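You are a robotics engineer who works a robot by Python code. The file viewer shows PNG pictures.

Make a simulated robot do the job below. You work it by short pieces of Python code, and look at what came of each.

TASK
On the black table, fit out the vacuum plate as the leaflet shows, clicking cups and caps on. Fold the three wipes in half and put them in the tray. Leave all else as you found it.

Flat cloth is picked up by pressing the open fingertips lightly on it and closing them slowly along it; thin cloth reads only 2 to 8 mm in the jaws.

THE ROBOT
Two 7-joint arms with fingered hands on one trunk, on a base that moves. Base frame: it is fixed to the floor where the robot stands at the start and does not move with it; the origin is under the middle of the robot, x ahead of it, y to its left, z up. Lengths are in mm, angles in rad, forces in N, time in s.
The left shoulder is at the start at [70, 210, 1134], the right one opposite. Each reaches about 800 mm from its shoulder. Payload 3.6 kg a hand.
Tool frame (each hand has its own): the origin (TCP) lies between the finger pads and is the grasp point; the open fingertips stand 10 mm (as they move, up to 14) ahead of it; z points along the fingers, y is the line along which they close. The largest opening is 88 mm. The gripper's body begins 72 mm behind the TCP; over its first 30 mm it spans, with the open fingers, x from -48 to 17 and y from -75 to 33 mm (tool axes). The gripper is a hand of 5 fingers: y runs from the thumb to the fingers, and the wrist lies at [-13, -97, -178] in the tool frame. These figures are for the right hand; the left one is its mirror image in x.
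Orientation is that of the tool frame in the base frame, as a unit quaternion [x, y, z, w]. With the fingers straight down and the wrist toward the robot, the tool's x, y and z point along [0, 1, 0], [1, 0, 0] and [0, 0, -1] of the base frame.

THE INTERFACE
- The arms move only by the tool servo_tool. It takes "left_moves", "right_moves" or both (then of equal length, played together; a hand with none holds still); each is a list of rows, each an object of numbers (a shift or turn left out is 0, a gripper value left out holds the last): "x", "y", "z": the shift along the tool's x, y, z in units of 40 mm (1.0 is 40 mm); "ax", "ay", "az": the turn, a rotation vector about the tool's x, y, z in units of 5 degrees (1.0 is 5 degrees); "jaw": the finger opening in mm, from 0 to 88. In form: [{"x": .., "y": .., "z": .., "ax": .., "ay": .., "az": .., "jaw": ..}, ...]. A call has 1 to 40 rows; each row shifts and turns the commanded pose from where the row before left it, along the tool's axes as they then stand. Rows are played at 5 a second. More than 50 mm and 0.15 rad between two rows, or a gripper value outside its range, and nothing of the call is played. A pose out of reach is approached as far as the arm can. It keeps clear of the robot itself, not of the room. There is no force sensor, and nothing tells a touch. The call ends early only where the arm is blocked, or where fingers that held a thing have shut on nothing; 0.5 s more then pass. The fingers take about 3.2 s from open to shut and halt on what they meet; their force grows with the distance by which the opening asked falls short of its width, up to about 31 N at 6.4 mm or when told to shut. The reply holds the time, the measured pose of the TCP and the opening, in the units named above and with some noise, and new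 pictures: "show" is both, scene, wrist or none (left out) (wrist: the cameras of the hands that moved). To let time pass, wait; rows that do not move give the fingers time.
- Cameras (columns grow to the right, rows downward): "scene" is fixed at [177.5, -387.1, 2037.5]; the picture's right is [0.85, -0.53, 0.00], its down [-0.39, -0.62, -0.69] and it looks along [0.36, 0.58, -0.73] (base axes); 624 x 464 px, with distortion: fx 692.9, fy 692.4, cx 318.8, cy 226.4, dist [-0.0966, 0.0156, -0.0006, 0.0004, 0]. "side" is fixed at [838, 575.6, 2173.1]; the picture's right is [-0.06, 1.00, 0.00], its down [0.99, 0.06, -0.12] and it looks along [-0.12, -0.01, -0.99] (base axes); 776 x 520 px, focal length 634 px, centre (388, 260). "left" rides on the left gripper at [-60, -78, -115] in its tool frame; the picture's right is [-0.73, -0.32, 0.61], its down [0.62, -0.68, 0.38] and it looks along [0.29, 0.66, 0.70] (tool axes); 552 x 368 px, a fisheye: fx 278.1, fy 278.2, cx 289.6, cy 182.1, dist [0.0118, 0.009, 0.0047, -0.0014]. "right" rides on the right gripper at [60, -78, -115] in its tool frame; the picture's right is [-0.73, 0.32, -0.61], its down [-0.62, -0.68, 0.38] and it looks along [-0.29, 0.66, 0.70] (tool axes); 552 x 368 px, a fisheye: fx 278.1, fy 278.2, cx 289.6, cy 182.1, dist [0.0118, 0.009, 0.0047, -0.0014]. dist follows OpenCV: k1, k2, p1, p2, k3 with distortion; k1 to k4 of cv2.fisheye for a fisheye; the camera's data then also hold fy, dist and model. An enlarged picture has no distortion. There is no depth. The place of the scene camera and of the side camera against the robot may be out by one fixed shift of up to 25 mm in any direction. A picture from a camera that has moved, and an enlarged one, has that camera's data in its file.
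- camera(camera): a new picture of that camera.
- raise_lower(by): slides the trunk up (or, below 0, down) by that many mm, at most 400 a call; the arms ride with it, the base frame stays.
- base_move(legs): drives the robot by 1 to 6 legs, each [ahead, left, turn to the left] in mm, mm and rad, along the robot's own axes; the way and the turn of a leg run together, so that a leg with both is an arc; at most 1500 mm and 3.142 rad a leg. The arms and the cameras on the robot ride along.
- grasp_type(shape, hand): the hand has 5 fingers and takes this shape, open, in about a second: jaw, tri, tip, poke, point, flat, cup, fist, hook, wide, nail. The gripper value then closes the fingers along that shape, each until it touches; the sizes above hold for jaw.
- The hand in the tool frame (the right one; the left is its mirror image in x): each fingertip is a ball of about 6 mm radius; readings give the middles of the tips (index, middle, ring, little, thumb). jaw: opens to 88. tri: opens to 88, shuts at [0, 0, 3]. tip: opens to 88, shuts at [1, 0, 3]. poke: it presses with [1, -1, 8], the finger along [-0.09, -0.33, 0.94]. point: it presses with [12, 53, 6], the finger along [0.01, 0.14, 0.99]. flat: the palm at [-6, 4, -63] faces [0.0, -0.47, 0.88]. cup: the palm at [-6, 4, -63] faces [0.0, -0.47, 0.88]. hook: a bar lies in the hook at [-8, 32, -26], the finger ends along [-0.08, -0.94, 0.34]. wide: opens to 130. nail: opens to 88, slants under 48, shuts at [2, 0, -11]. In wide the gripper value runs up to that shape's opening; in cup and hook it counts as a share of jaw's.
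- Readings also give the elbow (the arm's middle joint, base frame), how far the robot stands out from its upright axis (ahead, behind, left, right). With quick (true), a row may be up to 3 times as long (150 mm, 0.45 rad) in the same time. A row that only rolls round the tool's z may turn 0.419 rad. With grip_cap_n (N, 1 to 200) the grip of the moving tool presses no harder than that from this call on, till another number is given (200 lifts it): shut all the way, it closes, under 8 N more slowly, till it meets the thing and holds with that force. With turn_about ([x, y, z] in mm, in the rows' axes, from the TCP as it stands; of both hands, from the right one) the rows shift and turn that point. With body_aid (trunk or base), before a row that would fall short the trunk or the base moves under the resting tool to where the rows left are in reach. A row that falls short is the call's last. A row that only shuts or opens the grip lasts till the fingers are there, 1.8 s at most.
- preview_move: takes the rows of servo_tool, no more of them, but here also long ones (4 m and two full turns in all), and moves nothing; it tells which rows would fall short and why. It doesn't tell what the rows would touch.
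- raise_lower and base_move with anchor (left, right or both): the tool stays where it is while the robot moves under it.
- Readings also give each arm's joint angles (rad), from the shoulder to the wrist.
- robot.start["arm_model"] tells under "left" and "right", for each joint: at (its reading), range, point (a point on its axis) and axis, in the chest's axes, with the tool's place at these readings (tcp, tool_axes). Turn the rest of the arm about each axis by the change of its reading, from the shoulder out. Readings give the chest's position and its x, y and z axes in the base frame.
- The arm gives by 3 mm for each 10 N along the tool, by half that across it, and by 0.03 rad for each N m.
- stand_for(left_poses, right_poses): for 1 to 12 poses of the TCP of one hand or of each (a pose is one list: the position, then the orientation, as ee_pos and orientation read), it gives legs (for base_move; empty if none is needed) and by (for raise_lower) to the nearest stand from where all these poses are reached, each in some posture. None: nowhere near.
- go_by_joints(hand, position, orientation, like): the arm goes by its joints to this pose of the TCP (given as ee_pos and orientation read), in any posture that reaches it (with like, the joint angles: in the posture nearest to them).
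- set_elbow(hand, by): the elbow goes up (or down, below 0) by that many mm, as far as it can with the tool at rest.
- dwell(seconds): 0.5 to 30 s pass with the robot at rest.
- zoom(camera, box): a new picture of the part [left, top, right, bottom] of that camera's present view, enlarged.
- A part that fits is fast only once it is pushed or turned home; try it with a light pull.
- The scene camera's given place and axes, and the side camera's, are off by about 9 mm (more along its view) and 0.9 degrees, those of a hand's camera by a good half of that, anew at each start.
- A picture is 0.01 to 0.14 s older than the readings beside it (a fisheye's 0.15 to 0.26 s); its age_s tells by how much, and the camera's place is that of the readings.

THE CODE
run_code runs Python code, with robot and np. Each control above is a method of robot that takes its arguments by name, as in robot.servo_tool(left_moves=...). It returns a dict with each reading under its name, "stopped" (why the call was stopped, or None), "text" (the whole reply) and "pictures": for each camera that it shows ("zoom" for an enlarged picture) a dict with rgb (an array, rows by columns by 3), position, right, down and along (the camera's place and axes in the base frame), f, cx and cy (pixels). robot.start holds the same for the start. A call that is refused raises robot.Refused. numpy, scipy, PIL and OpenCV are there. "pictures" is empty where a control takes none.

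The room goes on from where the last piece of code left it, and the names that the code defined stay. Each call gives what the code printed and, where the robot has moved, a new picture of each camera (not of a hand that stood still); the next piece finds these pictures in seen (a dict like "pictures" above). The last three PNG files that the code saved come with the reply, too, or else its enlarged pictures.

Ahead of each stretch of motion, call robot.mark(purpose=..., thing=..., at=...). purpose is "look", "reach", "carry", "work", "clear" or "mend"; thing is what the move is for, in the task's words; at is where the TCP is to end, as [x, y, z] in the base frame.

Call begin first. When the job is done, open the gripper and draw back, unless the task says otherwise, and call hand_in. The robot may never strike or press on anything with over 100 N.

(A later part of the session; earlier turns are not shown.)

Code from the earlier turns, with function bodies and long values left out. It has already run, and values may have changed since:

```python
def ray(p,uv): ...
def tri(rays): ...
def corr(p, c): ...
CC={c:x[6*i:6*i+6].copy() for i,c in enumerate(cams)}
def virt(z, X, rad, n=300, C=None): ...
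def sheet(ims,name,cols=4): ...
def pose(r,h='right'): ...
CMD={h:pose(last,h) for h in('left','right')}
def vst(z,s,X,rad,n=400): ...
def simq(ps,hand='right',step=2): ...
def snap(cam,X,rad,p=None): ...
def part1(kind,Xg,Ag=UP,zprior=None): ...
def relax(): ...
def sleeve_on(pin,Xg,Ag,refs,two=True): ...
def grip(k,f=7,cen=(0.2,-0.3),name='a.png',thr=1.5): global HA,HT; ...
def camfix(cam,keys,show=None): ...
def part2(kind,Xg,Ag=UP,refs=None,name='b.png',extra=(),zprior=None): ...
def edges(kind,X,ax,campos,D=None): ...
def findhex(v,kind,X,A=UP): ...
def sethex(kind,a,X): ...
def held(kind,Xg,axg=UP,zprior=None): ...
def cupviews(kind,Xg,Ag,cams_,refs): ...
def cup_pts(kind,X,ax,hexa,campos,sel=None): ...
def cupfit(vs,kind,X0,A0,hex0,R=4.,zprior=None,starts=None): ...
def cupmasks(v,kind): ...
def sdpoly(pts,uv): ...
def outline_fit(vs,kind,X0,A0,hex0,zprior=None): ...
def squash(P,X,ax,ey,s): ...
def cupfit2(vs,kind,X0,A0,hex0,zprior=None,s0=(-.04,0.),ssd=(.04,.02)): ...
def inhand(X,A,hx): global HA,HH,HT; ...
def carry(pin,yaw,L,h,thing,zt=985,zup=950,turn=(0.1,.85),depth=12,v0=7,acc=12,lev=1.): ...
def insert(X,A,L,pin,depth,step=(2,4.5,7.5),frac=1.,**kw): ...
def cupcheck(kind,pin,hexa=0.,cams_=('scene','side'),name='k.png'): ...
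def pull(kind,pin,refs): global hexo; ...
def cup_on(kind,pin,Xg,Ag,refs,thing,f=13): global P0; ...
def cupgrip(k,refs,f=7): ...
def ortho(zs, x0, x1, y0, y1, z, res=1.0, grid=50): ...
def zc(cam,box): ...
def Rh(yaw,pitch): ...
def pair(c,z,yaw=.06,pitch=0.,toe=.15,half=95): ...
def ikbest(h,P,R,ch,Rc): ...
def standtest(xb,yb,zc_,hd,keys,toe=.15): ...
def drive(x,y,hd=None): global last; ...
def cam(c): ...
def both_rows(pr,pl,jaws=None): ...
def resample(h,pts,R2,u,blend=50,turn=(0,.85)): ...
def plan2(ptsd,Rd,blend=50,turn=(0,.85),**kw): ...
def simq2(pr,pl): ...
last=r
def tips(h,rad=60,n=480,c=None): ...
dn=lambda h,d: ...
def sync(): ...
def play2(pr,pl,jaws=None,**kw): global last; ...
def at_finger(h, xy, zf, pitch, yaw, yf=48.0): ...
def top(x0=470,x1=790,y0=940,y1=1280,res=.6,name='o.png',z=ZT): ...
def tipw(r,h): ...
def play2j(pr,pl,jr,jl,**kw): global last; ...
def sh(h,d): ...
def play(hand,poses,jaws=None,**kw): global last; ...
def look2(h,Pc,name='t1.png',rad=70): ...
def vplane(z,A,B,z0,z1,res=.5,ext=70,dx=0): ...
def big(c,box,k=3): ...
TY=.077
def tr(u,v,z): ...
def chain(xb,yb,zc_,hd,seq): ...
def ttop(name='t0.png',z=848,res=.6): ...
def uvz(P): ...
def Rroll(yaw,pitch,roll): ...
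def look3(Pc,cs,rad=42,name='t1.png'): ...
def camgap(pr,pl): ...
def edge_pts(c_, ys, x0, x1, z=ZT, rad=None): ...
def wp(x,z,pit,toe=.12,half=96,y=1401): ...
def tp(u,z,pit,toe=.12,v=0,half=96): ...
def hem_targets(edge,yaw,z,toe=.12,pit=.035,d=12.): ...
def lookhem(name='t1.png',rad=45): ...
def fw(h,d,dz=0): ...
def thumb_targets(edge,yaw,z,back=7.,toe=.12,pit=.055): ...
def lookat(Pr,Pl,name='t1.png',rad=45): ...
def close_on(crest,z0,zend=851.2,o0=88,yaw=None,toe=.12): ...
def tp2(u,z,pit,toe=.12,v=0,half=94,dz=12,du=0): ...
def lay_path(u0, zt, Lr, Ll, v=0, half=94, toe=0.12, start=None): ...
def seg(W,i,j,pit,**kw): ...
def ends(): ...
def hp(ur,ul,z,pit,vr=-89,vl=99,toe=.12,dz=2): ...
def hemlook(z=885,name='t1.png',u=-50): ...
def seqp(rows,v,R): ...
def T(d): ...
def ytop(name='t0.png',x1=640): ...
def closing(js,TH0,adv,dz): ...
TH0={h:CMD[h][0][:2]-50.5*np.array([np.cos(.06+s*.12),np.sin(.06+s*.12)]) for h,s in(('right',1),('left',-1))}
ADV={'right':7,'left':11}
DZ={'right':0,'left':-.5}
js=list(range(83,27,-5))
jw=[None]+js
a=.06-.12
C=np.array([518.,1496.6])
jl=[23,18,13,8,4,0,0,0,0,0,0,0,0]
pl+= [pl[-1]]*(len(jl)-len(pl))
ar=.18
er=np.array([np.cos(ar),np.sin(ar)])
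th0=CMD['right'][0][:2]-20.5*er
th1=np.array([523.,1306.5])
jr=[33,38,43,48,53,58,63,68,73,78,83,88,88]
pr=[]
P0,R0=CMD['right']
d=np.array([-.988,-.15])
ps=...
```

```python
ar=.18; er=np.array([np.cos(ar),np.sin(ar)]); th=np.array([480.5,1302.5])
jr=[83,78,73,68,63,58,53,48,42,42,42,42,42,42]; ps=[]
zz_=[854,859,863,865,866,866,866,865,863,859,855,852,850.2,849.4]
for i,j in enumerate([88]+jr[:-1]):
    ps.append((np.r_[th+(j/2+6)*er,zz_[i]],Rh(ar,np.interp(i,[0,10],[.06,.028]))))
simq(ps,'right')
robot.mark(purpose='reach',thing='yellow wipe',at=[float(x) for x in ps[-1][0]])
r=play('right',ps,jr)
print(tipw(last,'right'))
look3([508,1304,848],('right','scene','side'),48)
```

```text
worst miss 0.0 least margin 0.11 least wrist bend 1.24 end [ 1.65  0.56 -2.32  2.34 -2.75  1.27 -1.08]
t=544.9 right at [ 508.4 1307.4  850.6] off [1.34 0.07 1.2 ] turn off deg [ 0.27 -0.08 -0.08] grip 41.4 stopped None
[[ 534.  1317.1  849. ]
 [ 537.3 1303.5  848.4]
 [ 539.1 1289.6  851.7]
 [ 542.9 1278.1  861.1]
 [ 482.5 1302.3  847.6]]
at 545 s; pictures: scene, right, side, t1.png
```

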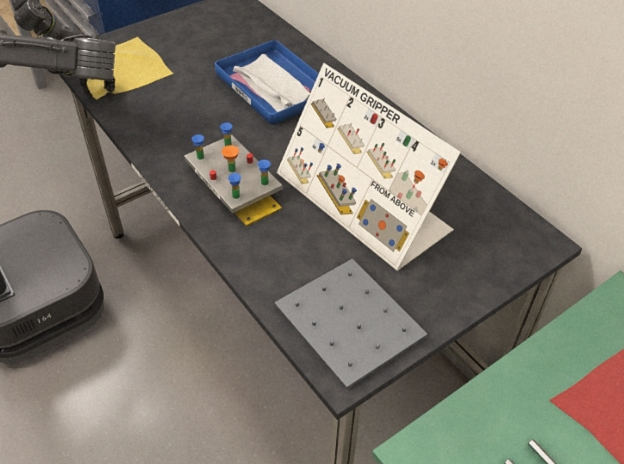

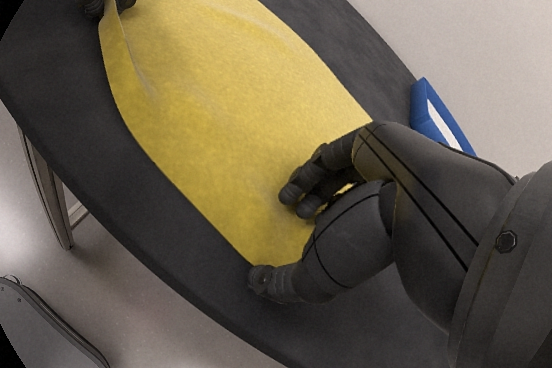

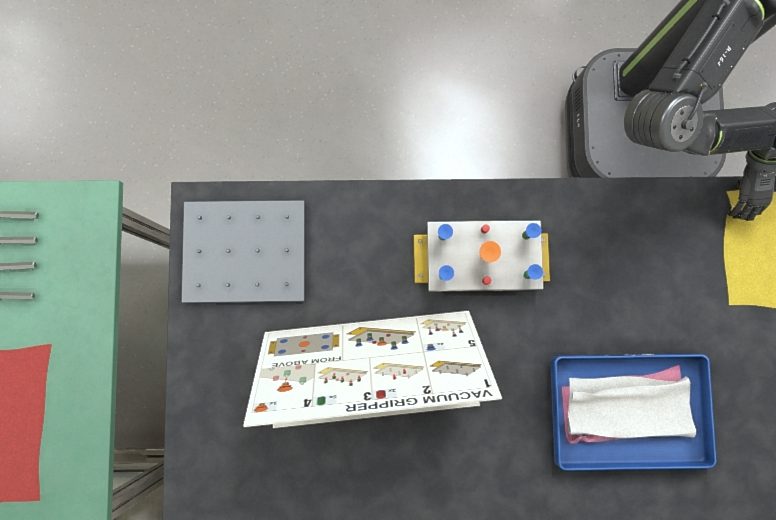

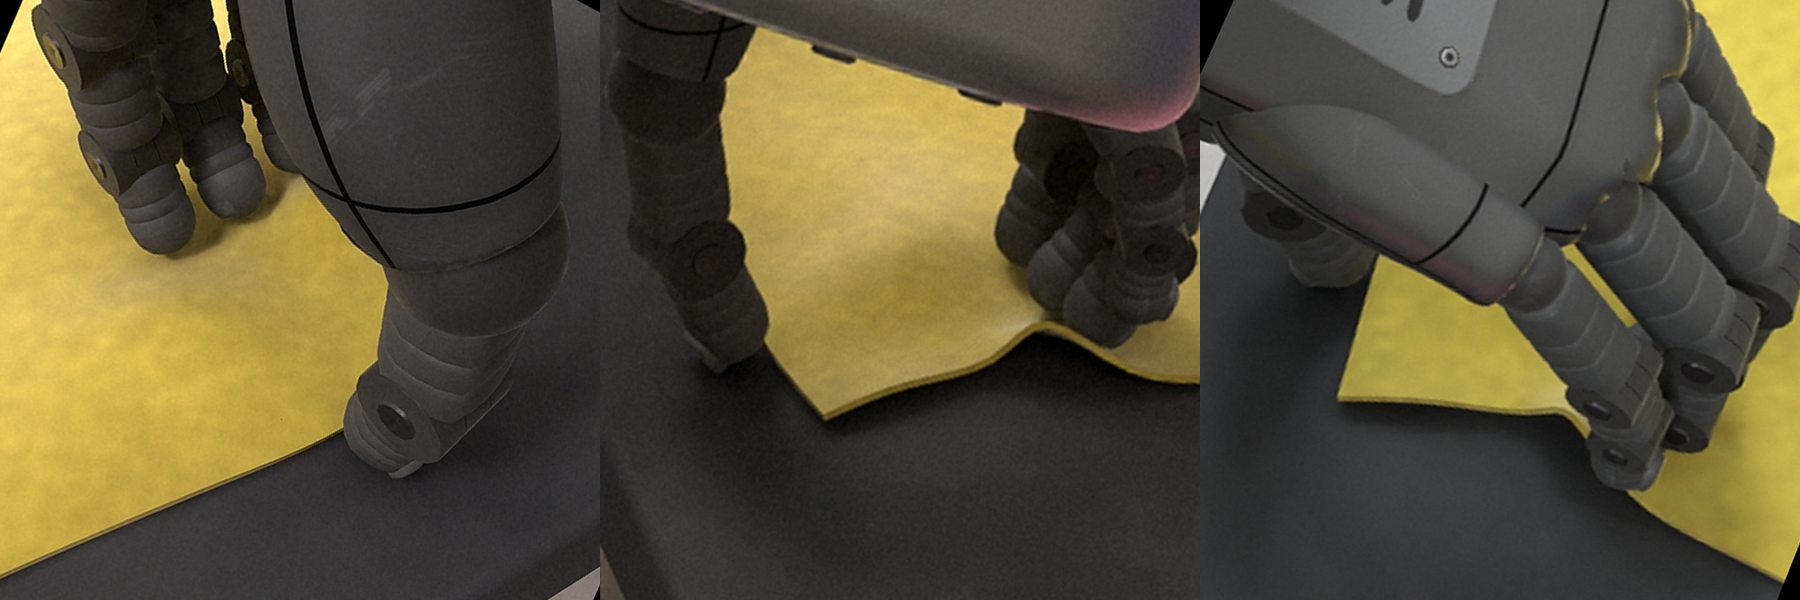

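```python
jr=[38,34,30,26,23,20,20]; ps=[]
for j in [42]+jr[:-1]:
    ps.append((np.r_[th+(j/2+6)*er,849.2],Rh(ar,.032)))
r=play('right',ps,jr)
print(tipw(last,'right'))
look3([500,1304,850],('right','scene','side'),44)
```

```text
t=546.8 right at [ 497.4 1305.2  850.1] off [ 1.16 -0.16  0.9 ] turn off deg [ 0.01 -0.12 -0.09] grip 17.6 stopped None
[[ 510.8 1313.1  848. ]
 [ 513.7 1298.9  847.1]
 [ 515.3 1285.1  849.3]
 [ 518.3 1272.4  860.8]
 [ 485.3 1302.4  848.3]]
at 547 s; pictures: scene, right, side, t1.png
```

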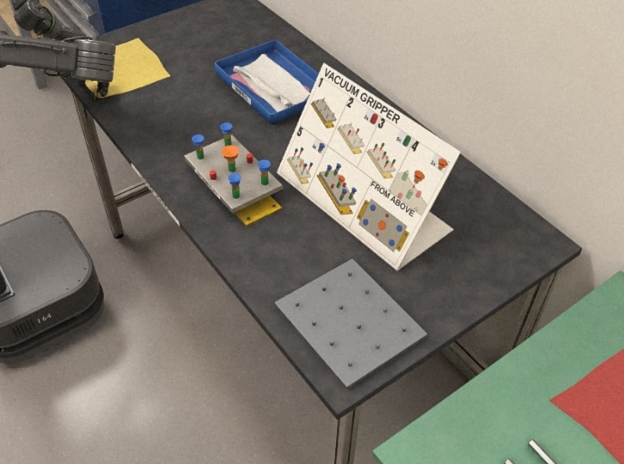

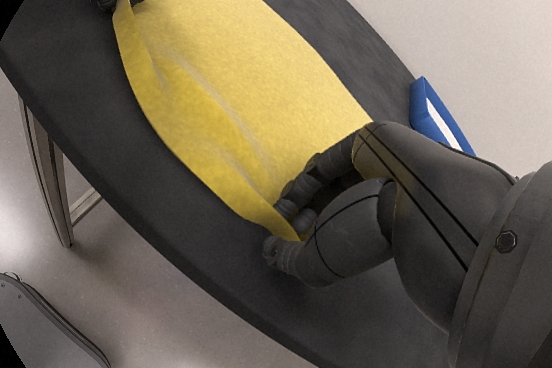

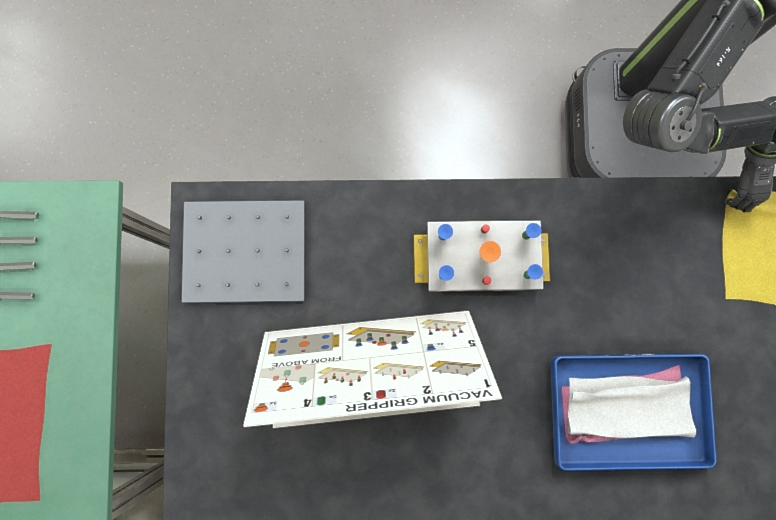

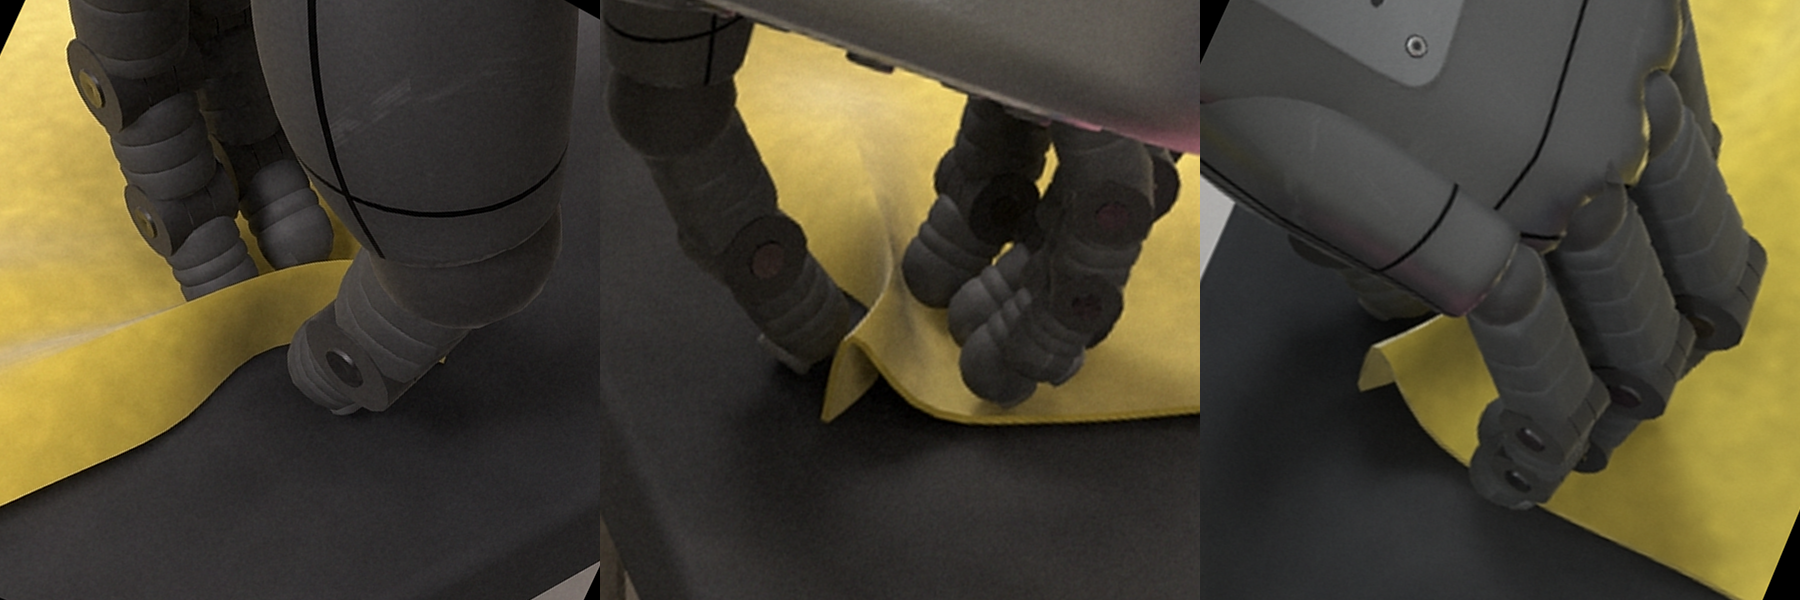

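```python
jr=[15,10,5,0,0,0,0]; P0=CMD['right'][0]; C=np.array([491.5,1304.5])
ps=[(np.r_[P0[:2]*(1-f)+C*f,z],Rh(ar,.035)) for f,z in((.1,849.6),(.45,850.1),(.8,850.6),(1,851),(1,851),(1,851),(1,851))]
r=play('right',ps,jr)
print(tipw(last,'right'))
W={'right':[np.r_[CMD['right'][0][:2]+[12,2],876]],'left':[np.r_[CMD['left'][0][:2]+[-4,-2],876]]}
pr,pl=plan2(W,{h:CMD[h][1] for h in CMD},vmax=8,acc=3)
robot.mark(purpose='carry',thing='yellow wipe',at=[620.,1306.,1130.])
r=play2(pr,pl)
lookhem('t1.png',45); look3([505,1304,865],('scene','side'),50,'t2.png')
```

```text
t=548.8 right at [ 492.9 1304.5  851. ] off [1.4 0.  0. ] turn off deg [-0.02  0.05 -0.09] grip 8.8 stopped None
[[ 502.  1311.8  848.4]
 [ 505.3 1297.5  849. ]
 [ 502.5 1282.4  851.3]
 [ 506.7 1270.   860.2]
 [ 491.3 1304.6  851.1]]
t=550.6 right at [ 505.4 1306.6  875.7] off [ 1.9  0.1 -0.3] turn off deg [-0.02  0.05 -0.09] grip 5.7 stopped None
t=550.6 left at [ 515.1 1493.   875.6] off [ 1.1 -1.6 -0.4] turn off deg [ 0.17  0.02 -0.04] grip 7.0 stopped None
at 552 s; pictures: scene, right, left, side, t1.png, t2.png
```

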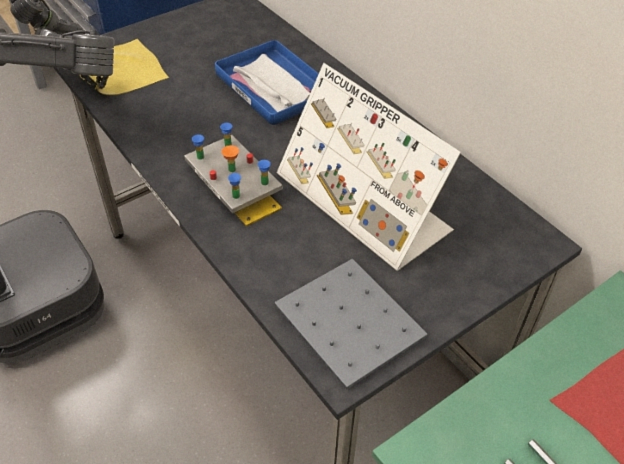

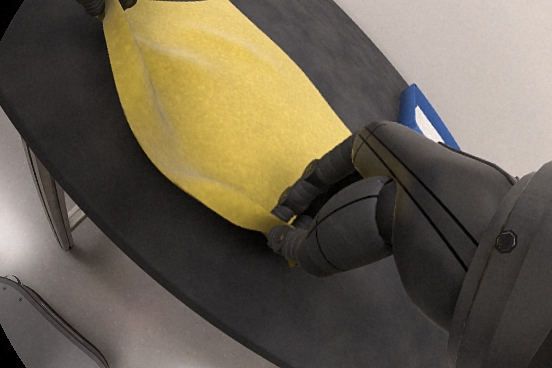

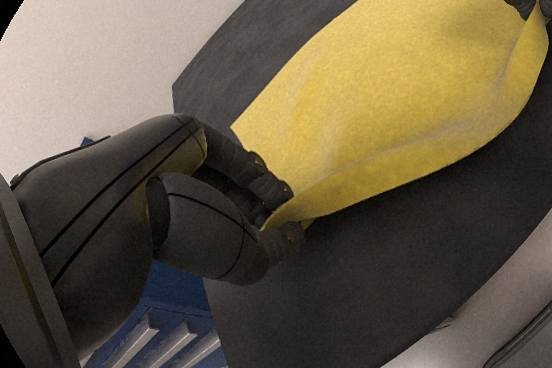

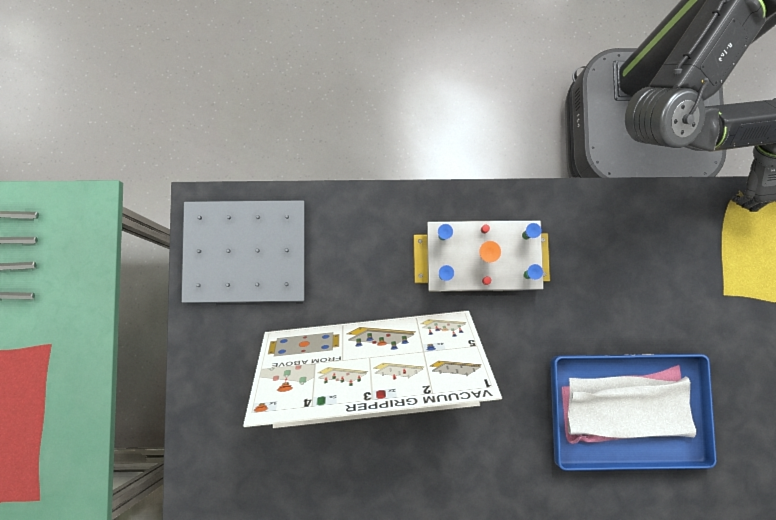

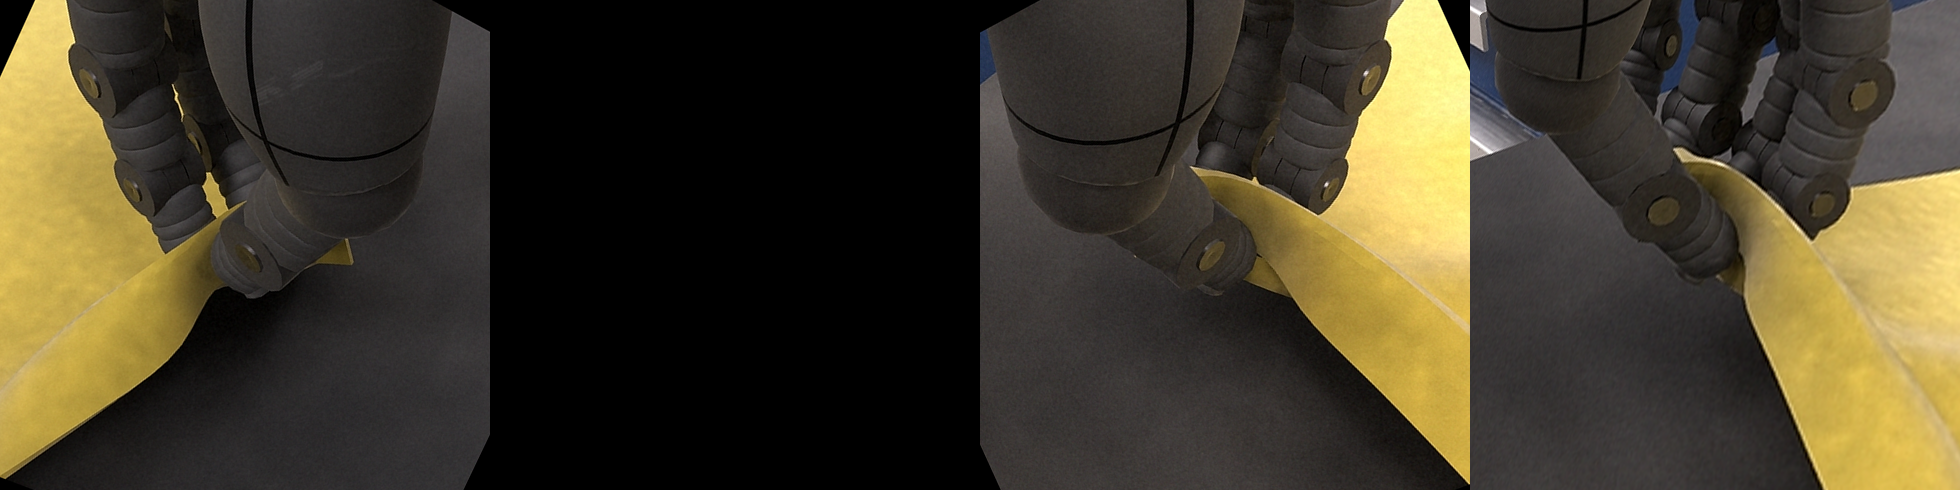

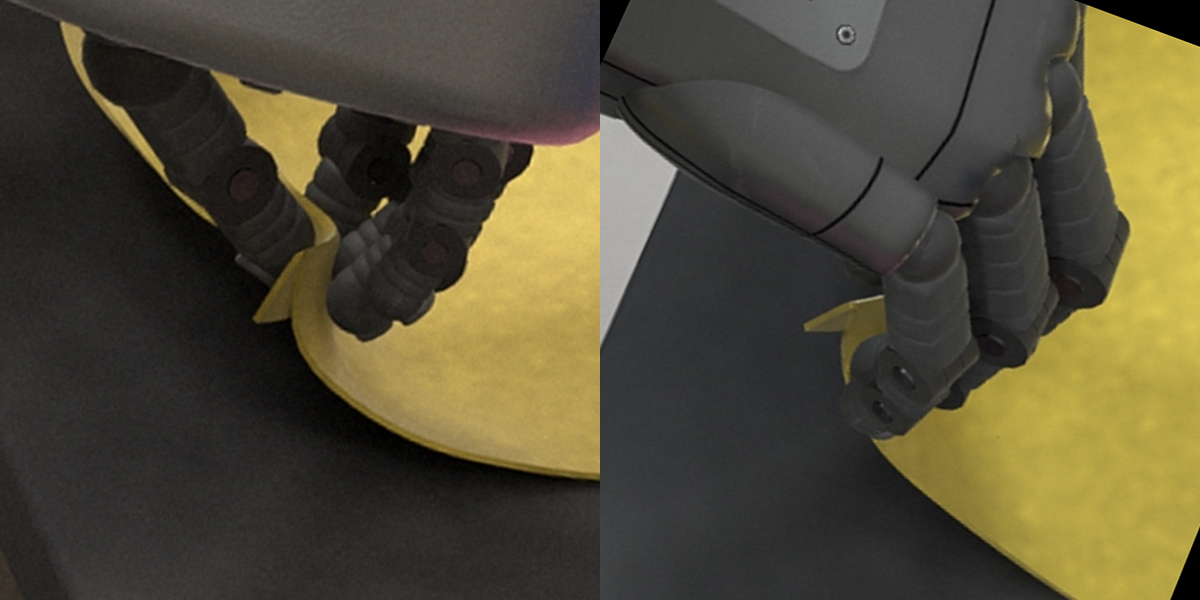

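```python
bx,by,bh=last['robot x, y, heading']
stand=np.array([292.,1160.]); rel=tr(-62,1,0)[:2]-stand
cen=np.array([bx,by])+rel; print(cen)
A=pair(np.array([650.,1402.]),1060,yaw=.065,pitch=.14,toe=.12,half=93)
B=pair(cen,1132,yaw=TY,pitch=.2,toe=.12,half=93)
W={h:[A[h][0],B[h][0]] for h in B}
pr,pl=plan2(W,{h:B[h][1] for h in B},blend=90,vmax=30,acc=7,v1=4,dec=5)
print(len(pr)); simq2(pr,pl); print(camgap(pr,pl))
print([int(np.linalg.norm(a[0]-b[0])) for a,b in zip(pr,pl)]); print([((a[0]+b[0])/2).round().tolist() for a,b in zip(pr,pl)])
chain(292,1160,1184,.06,[('top',tp(-62,1132,.2,half=93)),('turn',tp(72,965,.12,half=93)),('end',tp(-35,872,-.05,half=93))])
```

```text
[ 708.71 1290.43]
17
every row is in reach
worst miss 0.0 least margin 0.11 least wrist bend 0.83 end [ 2.3   0.88 -2.19  1.84 -1.82  0.83 -2.19]
worst miss 0.0 least margin 0.18 least wrist bend 1.02 end [ 2.14  0.23 -1.98  1.61  1.27 -1.05  1.43]
[90, 89, 89, 89, 89, 89, 89, 88, 87, 87, 88, 88, 89, 89, 90, 90, 90]
[188, 188, 187, 187, 187, 186, 186, 184, 184, 183, 183, 184, 184, 185, 185, 185, 186]
[[513.0, 1401.0, 881.0], [521.0, 1401.0, 892.0], [533.0, 1401.0, 908.0], [550.0, 1401.0, 930.0], [568.0, 1401.0, 953.0], [585.0, 1401.0, 976.0], [603.0, 1401.0, 999.0], [620.0, 1398.0, 1021.0], [637.0, 1390.0, 1043.0], [654.0, 1378.0, 1064.0], [669.0, 1362.0, 1083.0], [681.0, 1342.0, 1098.0], [691.0, 1325.0, 1110.0], [698.0, 1310.0, 1119.0], [704.0, 1300.0, 1126.0], [707.0, 1293.0, 1130.0], [709.0, 1290.0, 1132.0]]
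right top      e0 m0.35 [ 1.91  0.96 -1.69  1.81 -1.94  1.06 -2.29] elbow [ 576.  731. 1248.]
right turn     e0 m0.38 [ 1.54  0.55 -1.72  1.02 -1.86  0.72 -2.62] elbow [ 657.  835. 1172.]
right end      e0 m0.62 [ 1.44  0.75 -1.79  1.44 -2.08  0.79 -2.32] elbow [ 625.  780. 1147.]
left top      e0 m0.35 [ 2.12  0.23 -1.96  1.59  1.26 -1.06  1.41] elbow [ 609. 1433. 1335.]
left turn     e0 m0.34 [ 1.55 -0.06 -1.81  0.66  1.18 -0.82  0.87] elbow [ 654. 1344. 1171.]
left end      e0 m0.46 [ 1.49  0.12 -1.9   1.18  1.03 -0.95  1.25] elbow [ 653. 1401. 1151.]
at 553 s; pictures: scene, side
```

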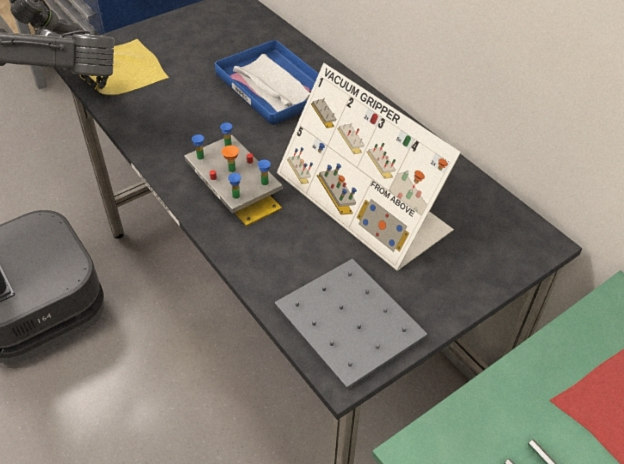

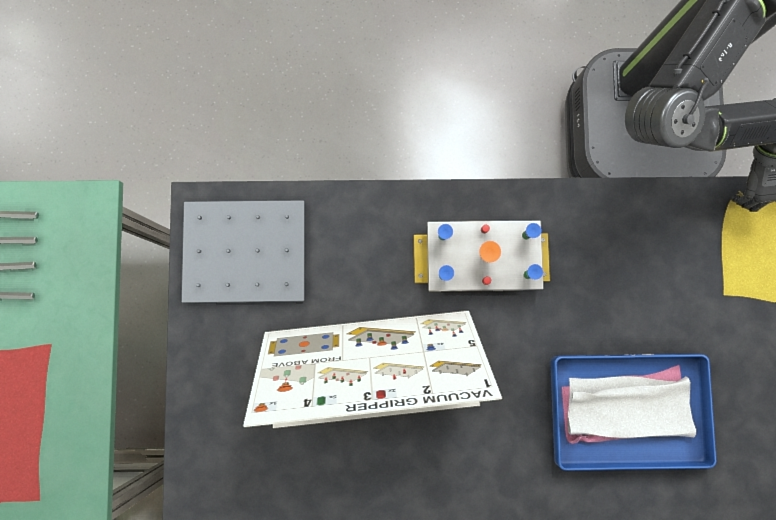

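```python
robot.mark(purpose='carry',thing='yellow wipe',at=[float(x) for x in B['right'][0]])
r=play2(pr,pl)
Pc=np.r_[cen,1020]; V={}
for c_ in('scene','side'):
    z=snap(c_,Pc,190); V[c_]=virt(z,Pc,180,800) if z is not None else None
sheet([v['rgb'] for v in V.values() if v is not None],'t1.png',2)
```

```text
t=557.4 right at [ 716.7 1197.4 1131.7] off [ 0.84 -0.3  -0.3 ] turn off deg [-0.06 -0.05 -0.04] grip 5.1 stopped None
t=557.4 left at [ 701.8 1381.8 1131.3] off [ 0.25 -1.35 -0.7 ] turn off deg [ 0.17 -0.16 -0.13] grip 7.0 stopped None
at 558 s; pictures: scene, right, left, side, t1.png
```

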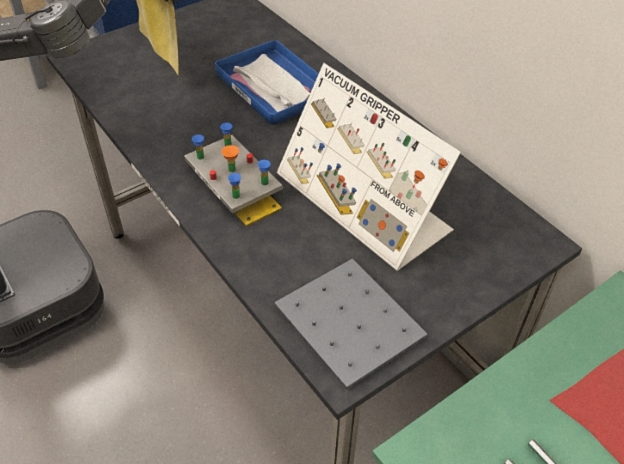

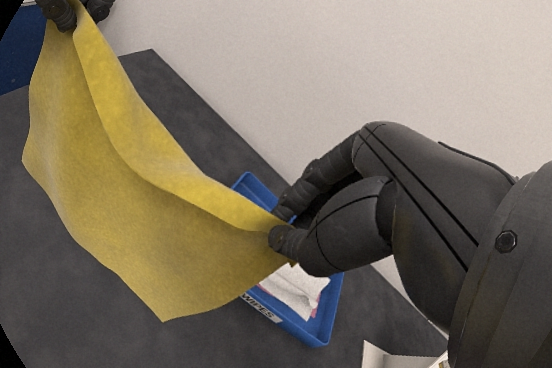

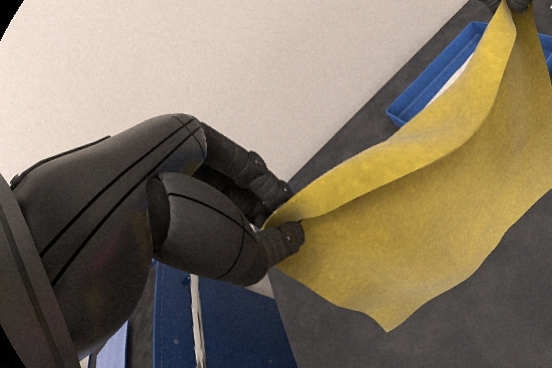

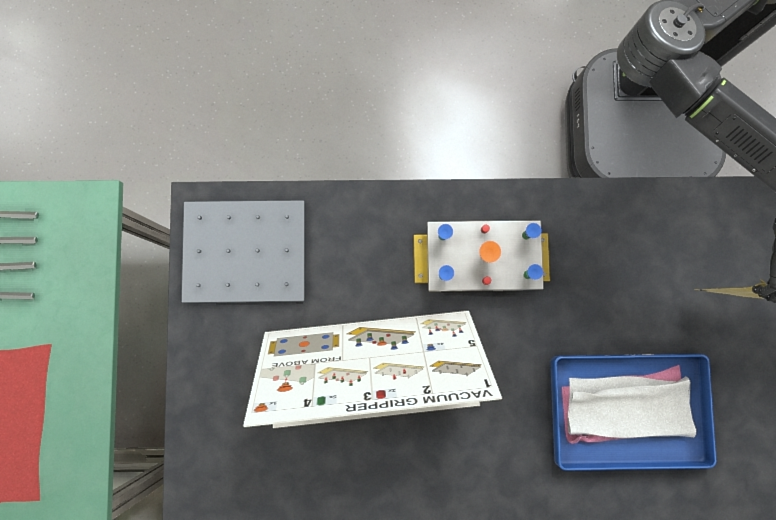

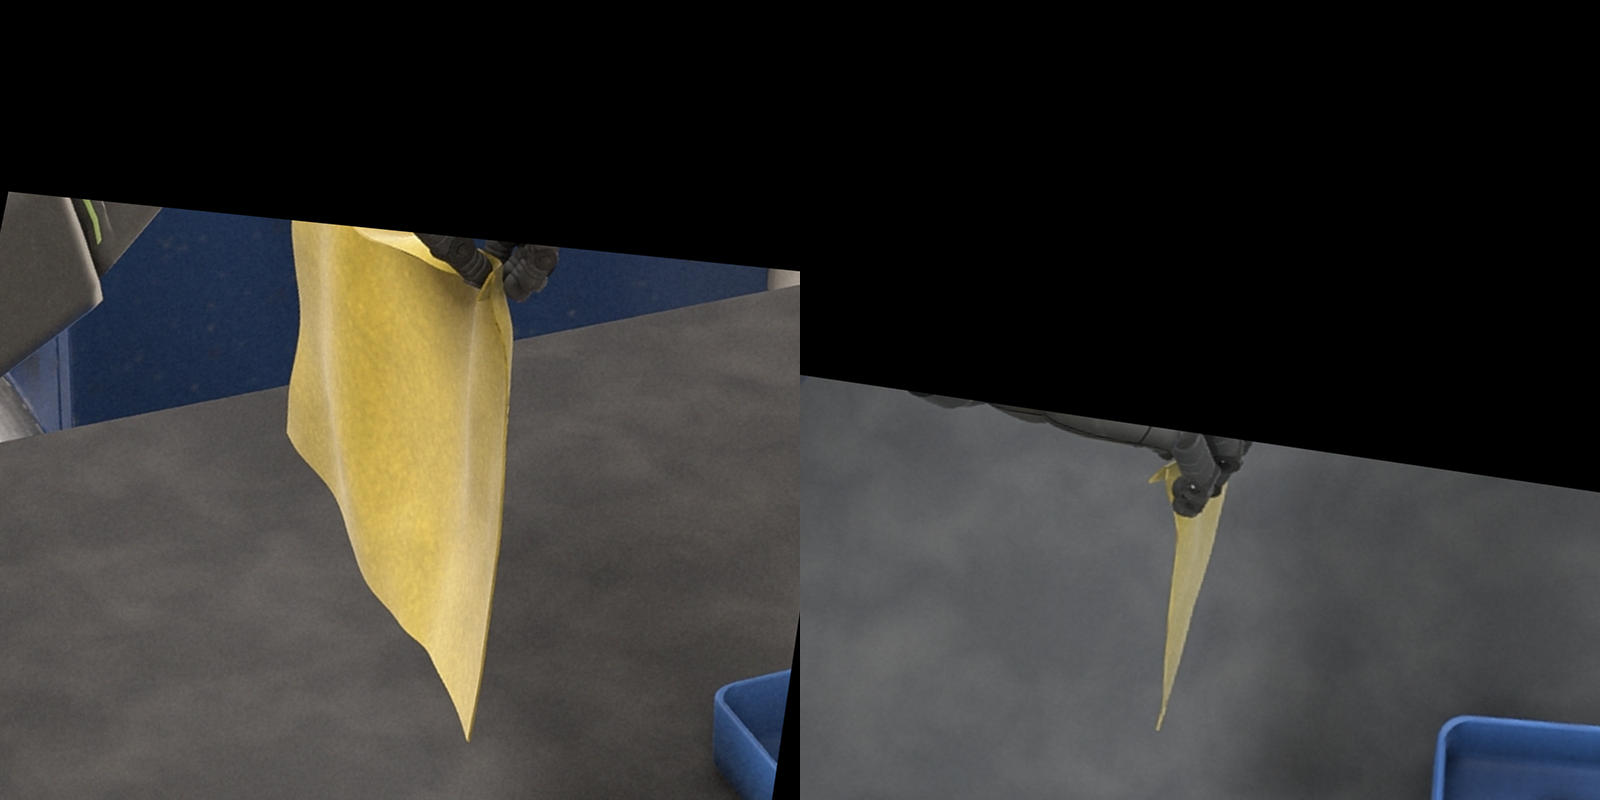

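```python
cr_=corr(cam('right'),CC['right']); cl_=corr(cam('left'),CC['left'])
def rr(p,uv): return ray(p,np.array([uv],float))
X,e=tri([rr(V['scene'],(469,741)),rr(V['side'],(358,730)),rr(cr_,(163,322))]); print('right low',X.round(1),np.round(e,1),(X-pose(last,'right')[0]).round(1))
X2,e=tri([rr(V['scene'],(287,433)),rr(cl_,(387,332)),rr(cr_,(22,159))]); print('left low',X2.round(1),np.round(e,1),(X2-pose(last,'left')[0]).round(1))
print(np.linalg.norm(X-X2))
X3,e=tri([rr(V['scene'],(477,301)),rr(V['side'],(349,484)),rr(cr_,(297,265))]); print('right top',X3.round(1),np.round(e,1),(X3-pose(last,'right')[0]).round(1))
X4,e=tri([rr(cl_,(478,128)),rr(cr_,(118,166))]); print('hem kink',X4.round(1),e)
```

```text
right low [ 707.5 1181.9  905.1] [1.4 0.8 1.5] [  -9.2  -15.5 -226.6]
left low [ 695.4 1427.   930.2] [0.5 1.4 1.7] [  -6.4   45.2 -201.1]
246.7422225858896
right top [ 707.7 1179.  1129. ] [1.4 1.3 2.5] [ -9.  -18.4  -2.7]
hem kink [ 679.1 1280.7 1121.1] [1.7858150137526974, 1.7858150137530013]
at 558 s; pictures: none, as the robot has not moved
```

```python
robot.mark(purpose='carry',thing='yellow wipe',at=[float(x) for x in tr(-62,-92,1132)])
r=drive(292,1160)
print(uvz(CMD['right'][0]).round(1),uvz(CMD['left'][0]).round(1),r['right_grip_width'],r['left_grip_width'],r['chest position'])
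Pc=tr(-62,0,1000); V={}
for c_ in('scene','side'):
    z=snap(c_,Pc,190); V[c_]=virt(z,Pc,180,800) if z is not None else None
sheet([v['rgb'] for v in V.values() if v is not None],'t1.png',2)
```

```text
leg [ 169.65 -227.15    0.  ] -> [292.7, 1159.4, 0.061] None
[ -60.   -94.4 1130.9] [ -61.    90.6 1130.8] 5.1 7.0 [298.9, 1157.1, 1184.1]
at 561 s; pictures: scene, right, left, side, t1.png
```

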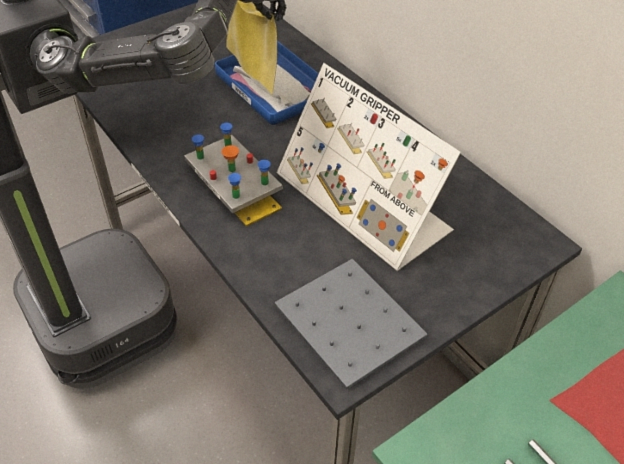

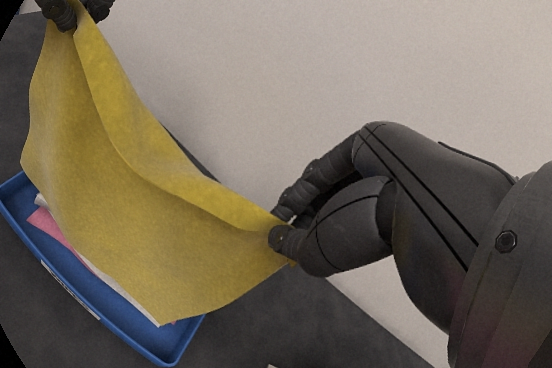

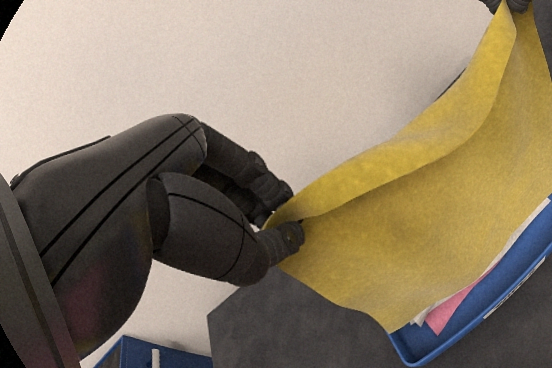

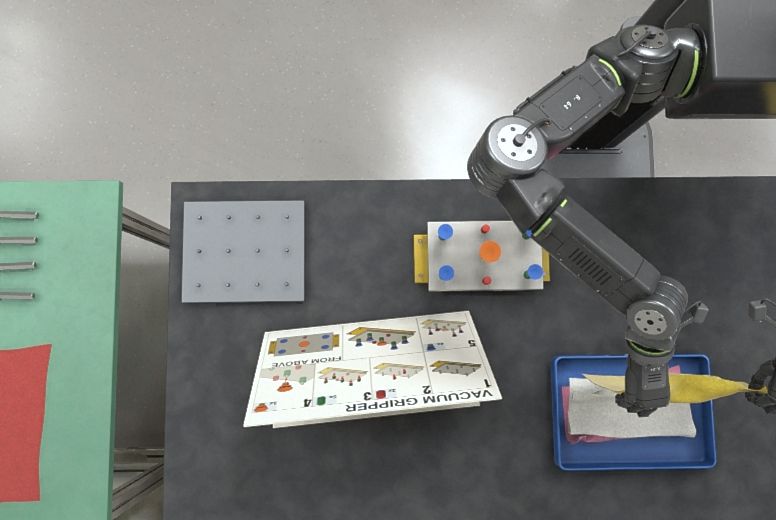

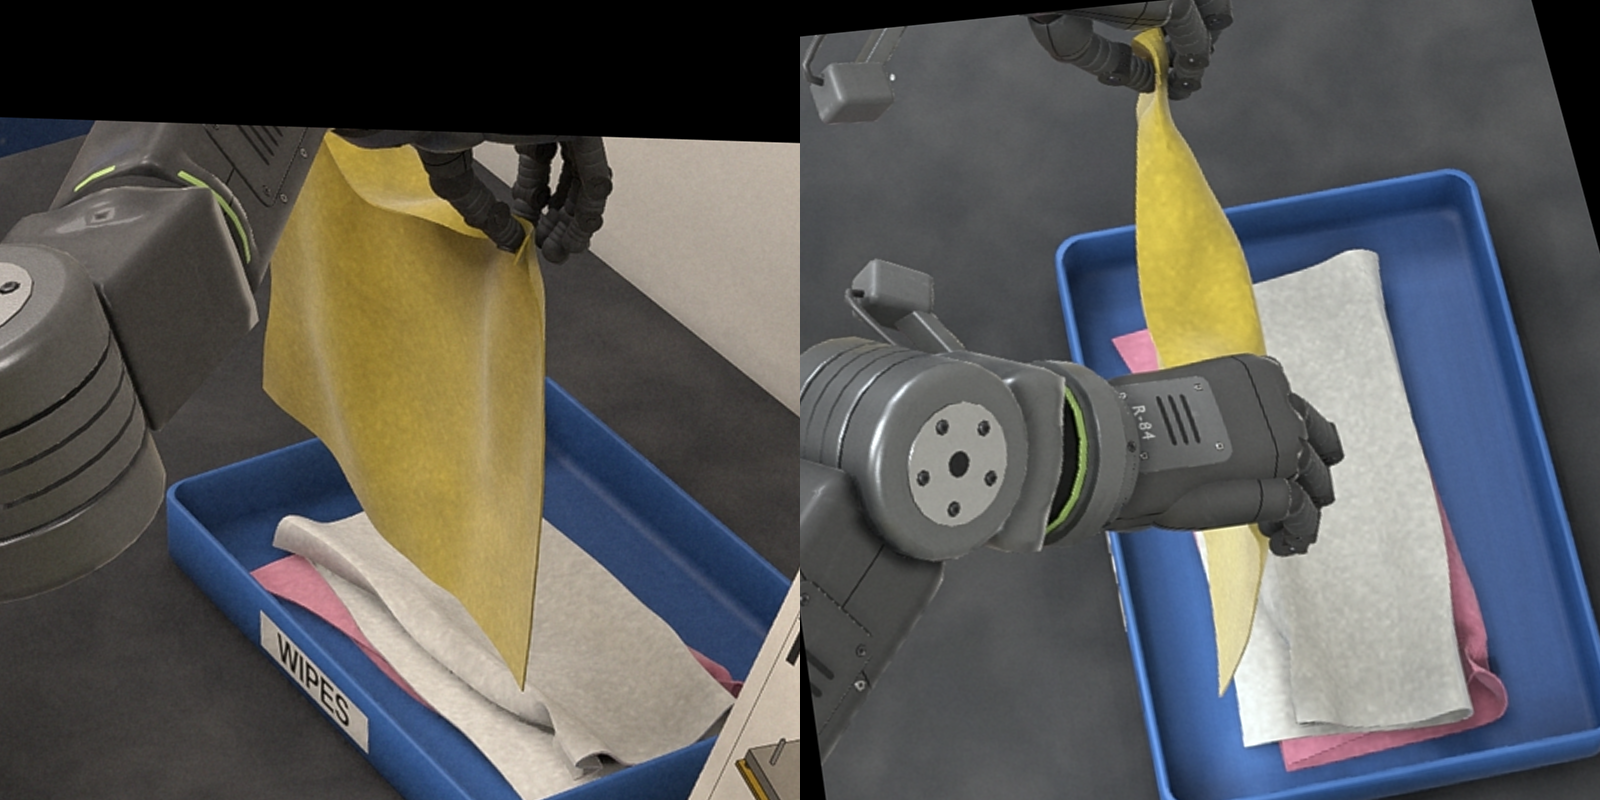

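```python
pp=tp(0,0,.2,toe=.12)
W={'right':[tr(-59,-91,1099)],'left':[tr(-58,98,1080)]}
pr,pl=plan2(W,{h:pp[h][1] for h in pp},vmax=14,acc=5,v1=3)
simq2(pr,pl)
robot.mark(purpose='carry',thing='yellow wipe',at=[float(x) for x in W['right'][0]])
r=play2(pr,pl)
Pc=tr(-62,0,950); V={}
for c_ in('scene','side'):
    z=snap(c_,Pc,170); V[c_]=virt(z,Pc,160,800) if z is not None else None
sheet([v['rgb'] for v in V.values() if v is not None],'t1.png',2)
```

```text
every row is in reach
worst miss 0.0 least margin 0.44 least wrist bend 0.94 end [ 2.02  0.95 -1.91  1.86 -1.99  0.94 -2.17]
worst miss 0.0 least margin 0.35 least wrist bend 1.04 end [ 2.04  0.25 -2.    1.66  1.12 -1.04  1.52]
t=565.2 right at [ 901.6  983.7 1100. ] off [-0.57  0.97  1.  ] turn off deg [ 0.08 -0.04  0.14] grip 5.1 stopped None
t=565.2 left at [ 887.9 1171.8 1080.7] off [-0.73  0.55  0.7 ] turn off deg [ 0.15 -0.15  0.12] grip 7.0 stopped None
at 566 s; pictures: scene, right, left, side, t1.png
```

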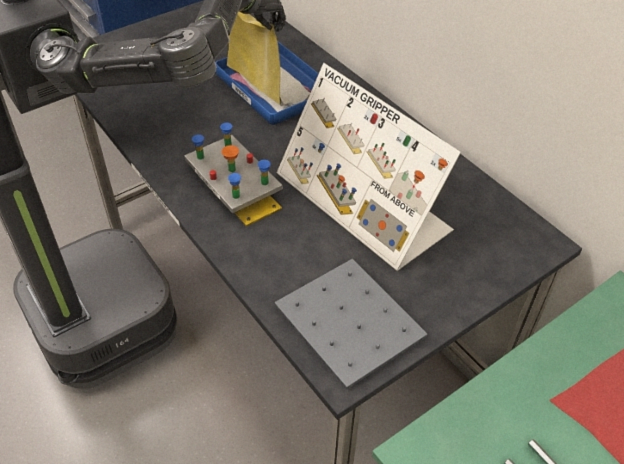

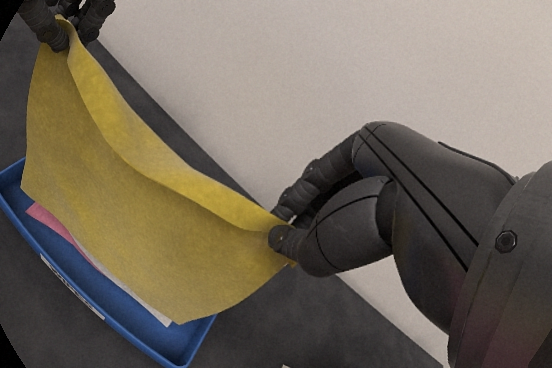

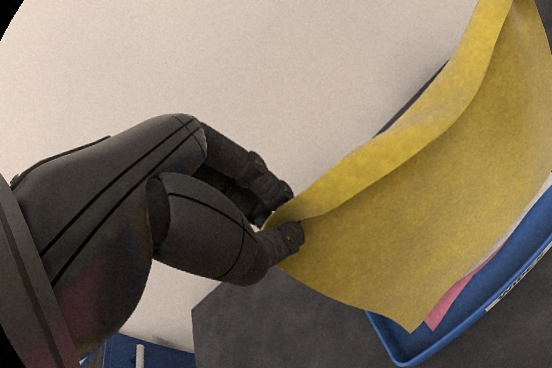

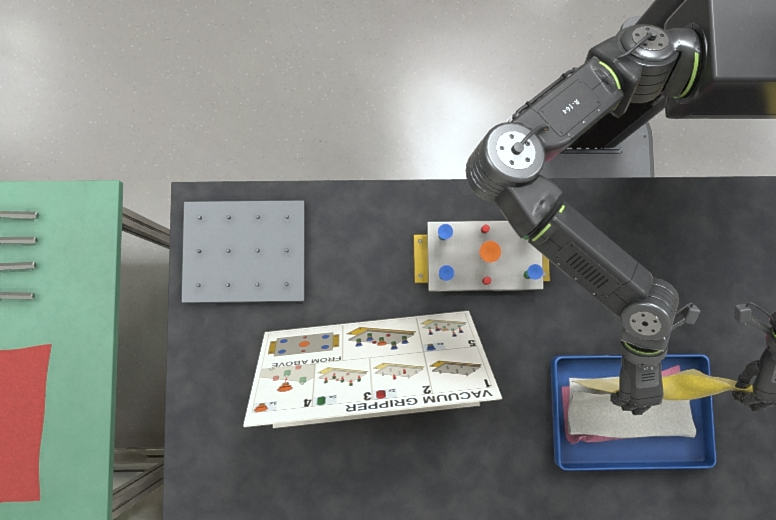

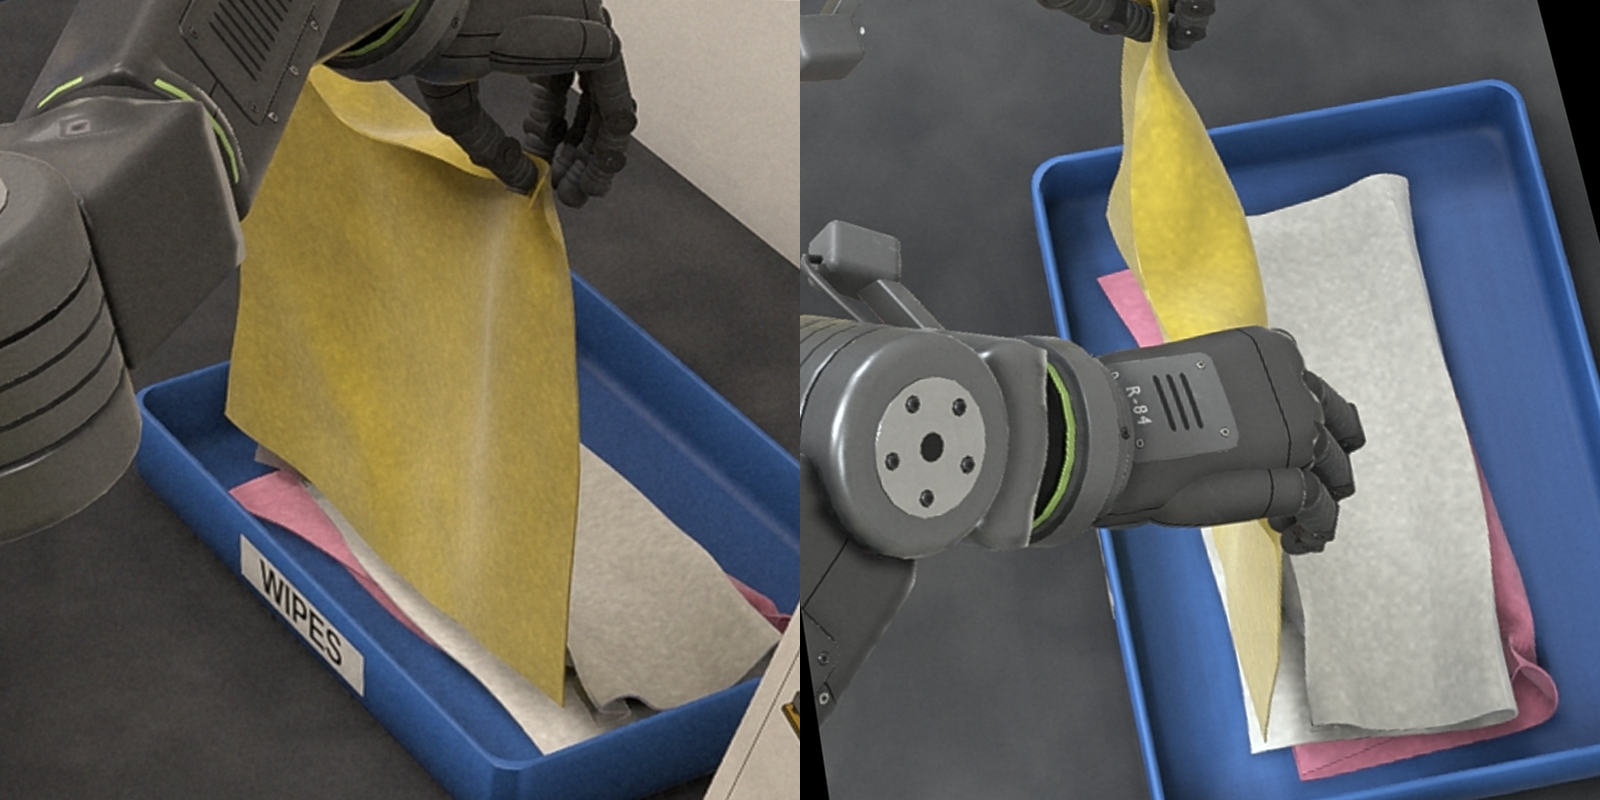

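```python
cr_=corr(cam('right'),CC['right']); cl_=corr(cam('left'),CC['left'])
X,e=tri([rr(V['scene'],(562,708)),rr(V['side'],(465,742)),rr(cr_,(179,324))]); print('right low',uvz(X).round(1),np.round(e,1),(uvz(X)-uvz(pose(last,'right')[0])).round(1))
X2,e=tri([rr(V['scene'],(225,414)),rr(V['side'],(305,215)),rr(cl_,(411,333)),rr(cr_,(20,187))]); print('left low',uvz(X2).round(1),np.round(e,1),(uvz(X2)-uvz(pose(last,'left')[0])).round(1))
```

```text
right low [ -59.4 -121.6  873.8] [1.  0.5 1.3] [   0.1  -31.6 -226.2]
left low [-78.6 122.1 879.5] [2.7 0.6 1.6 1.2] [ -19.9   23.4 -201.2]
at 566 s; pictures: none, as the robot has not moved
```

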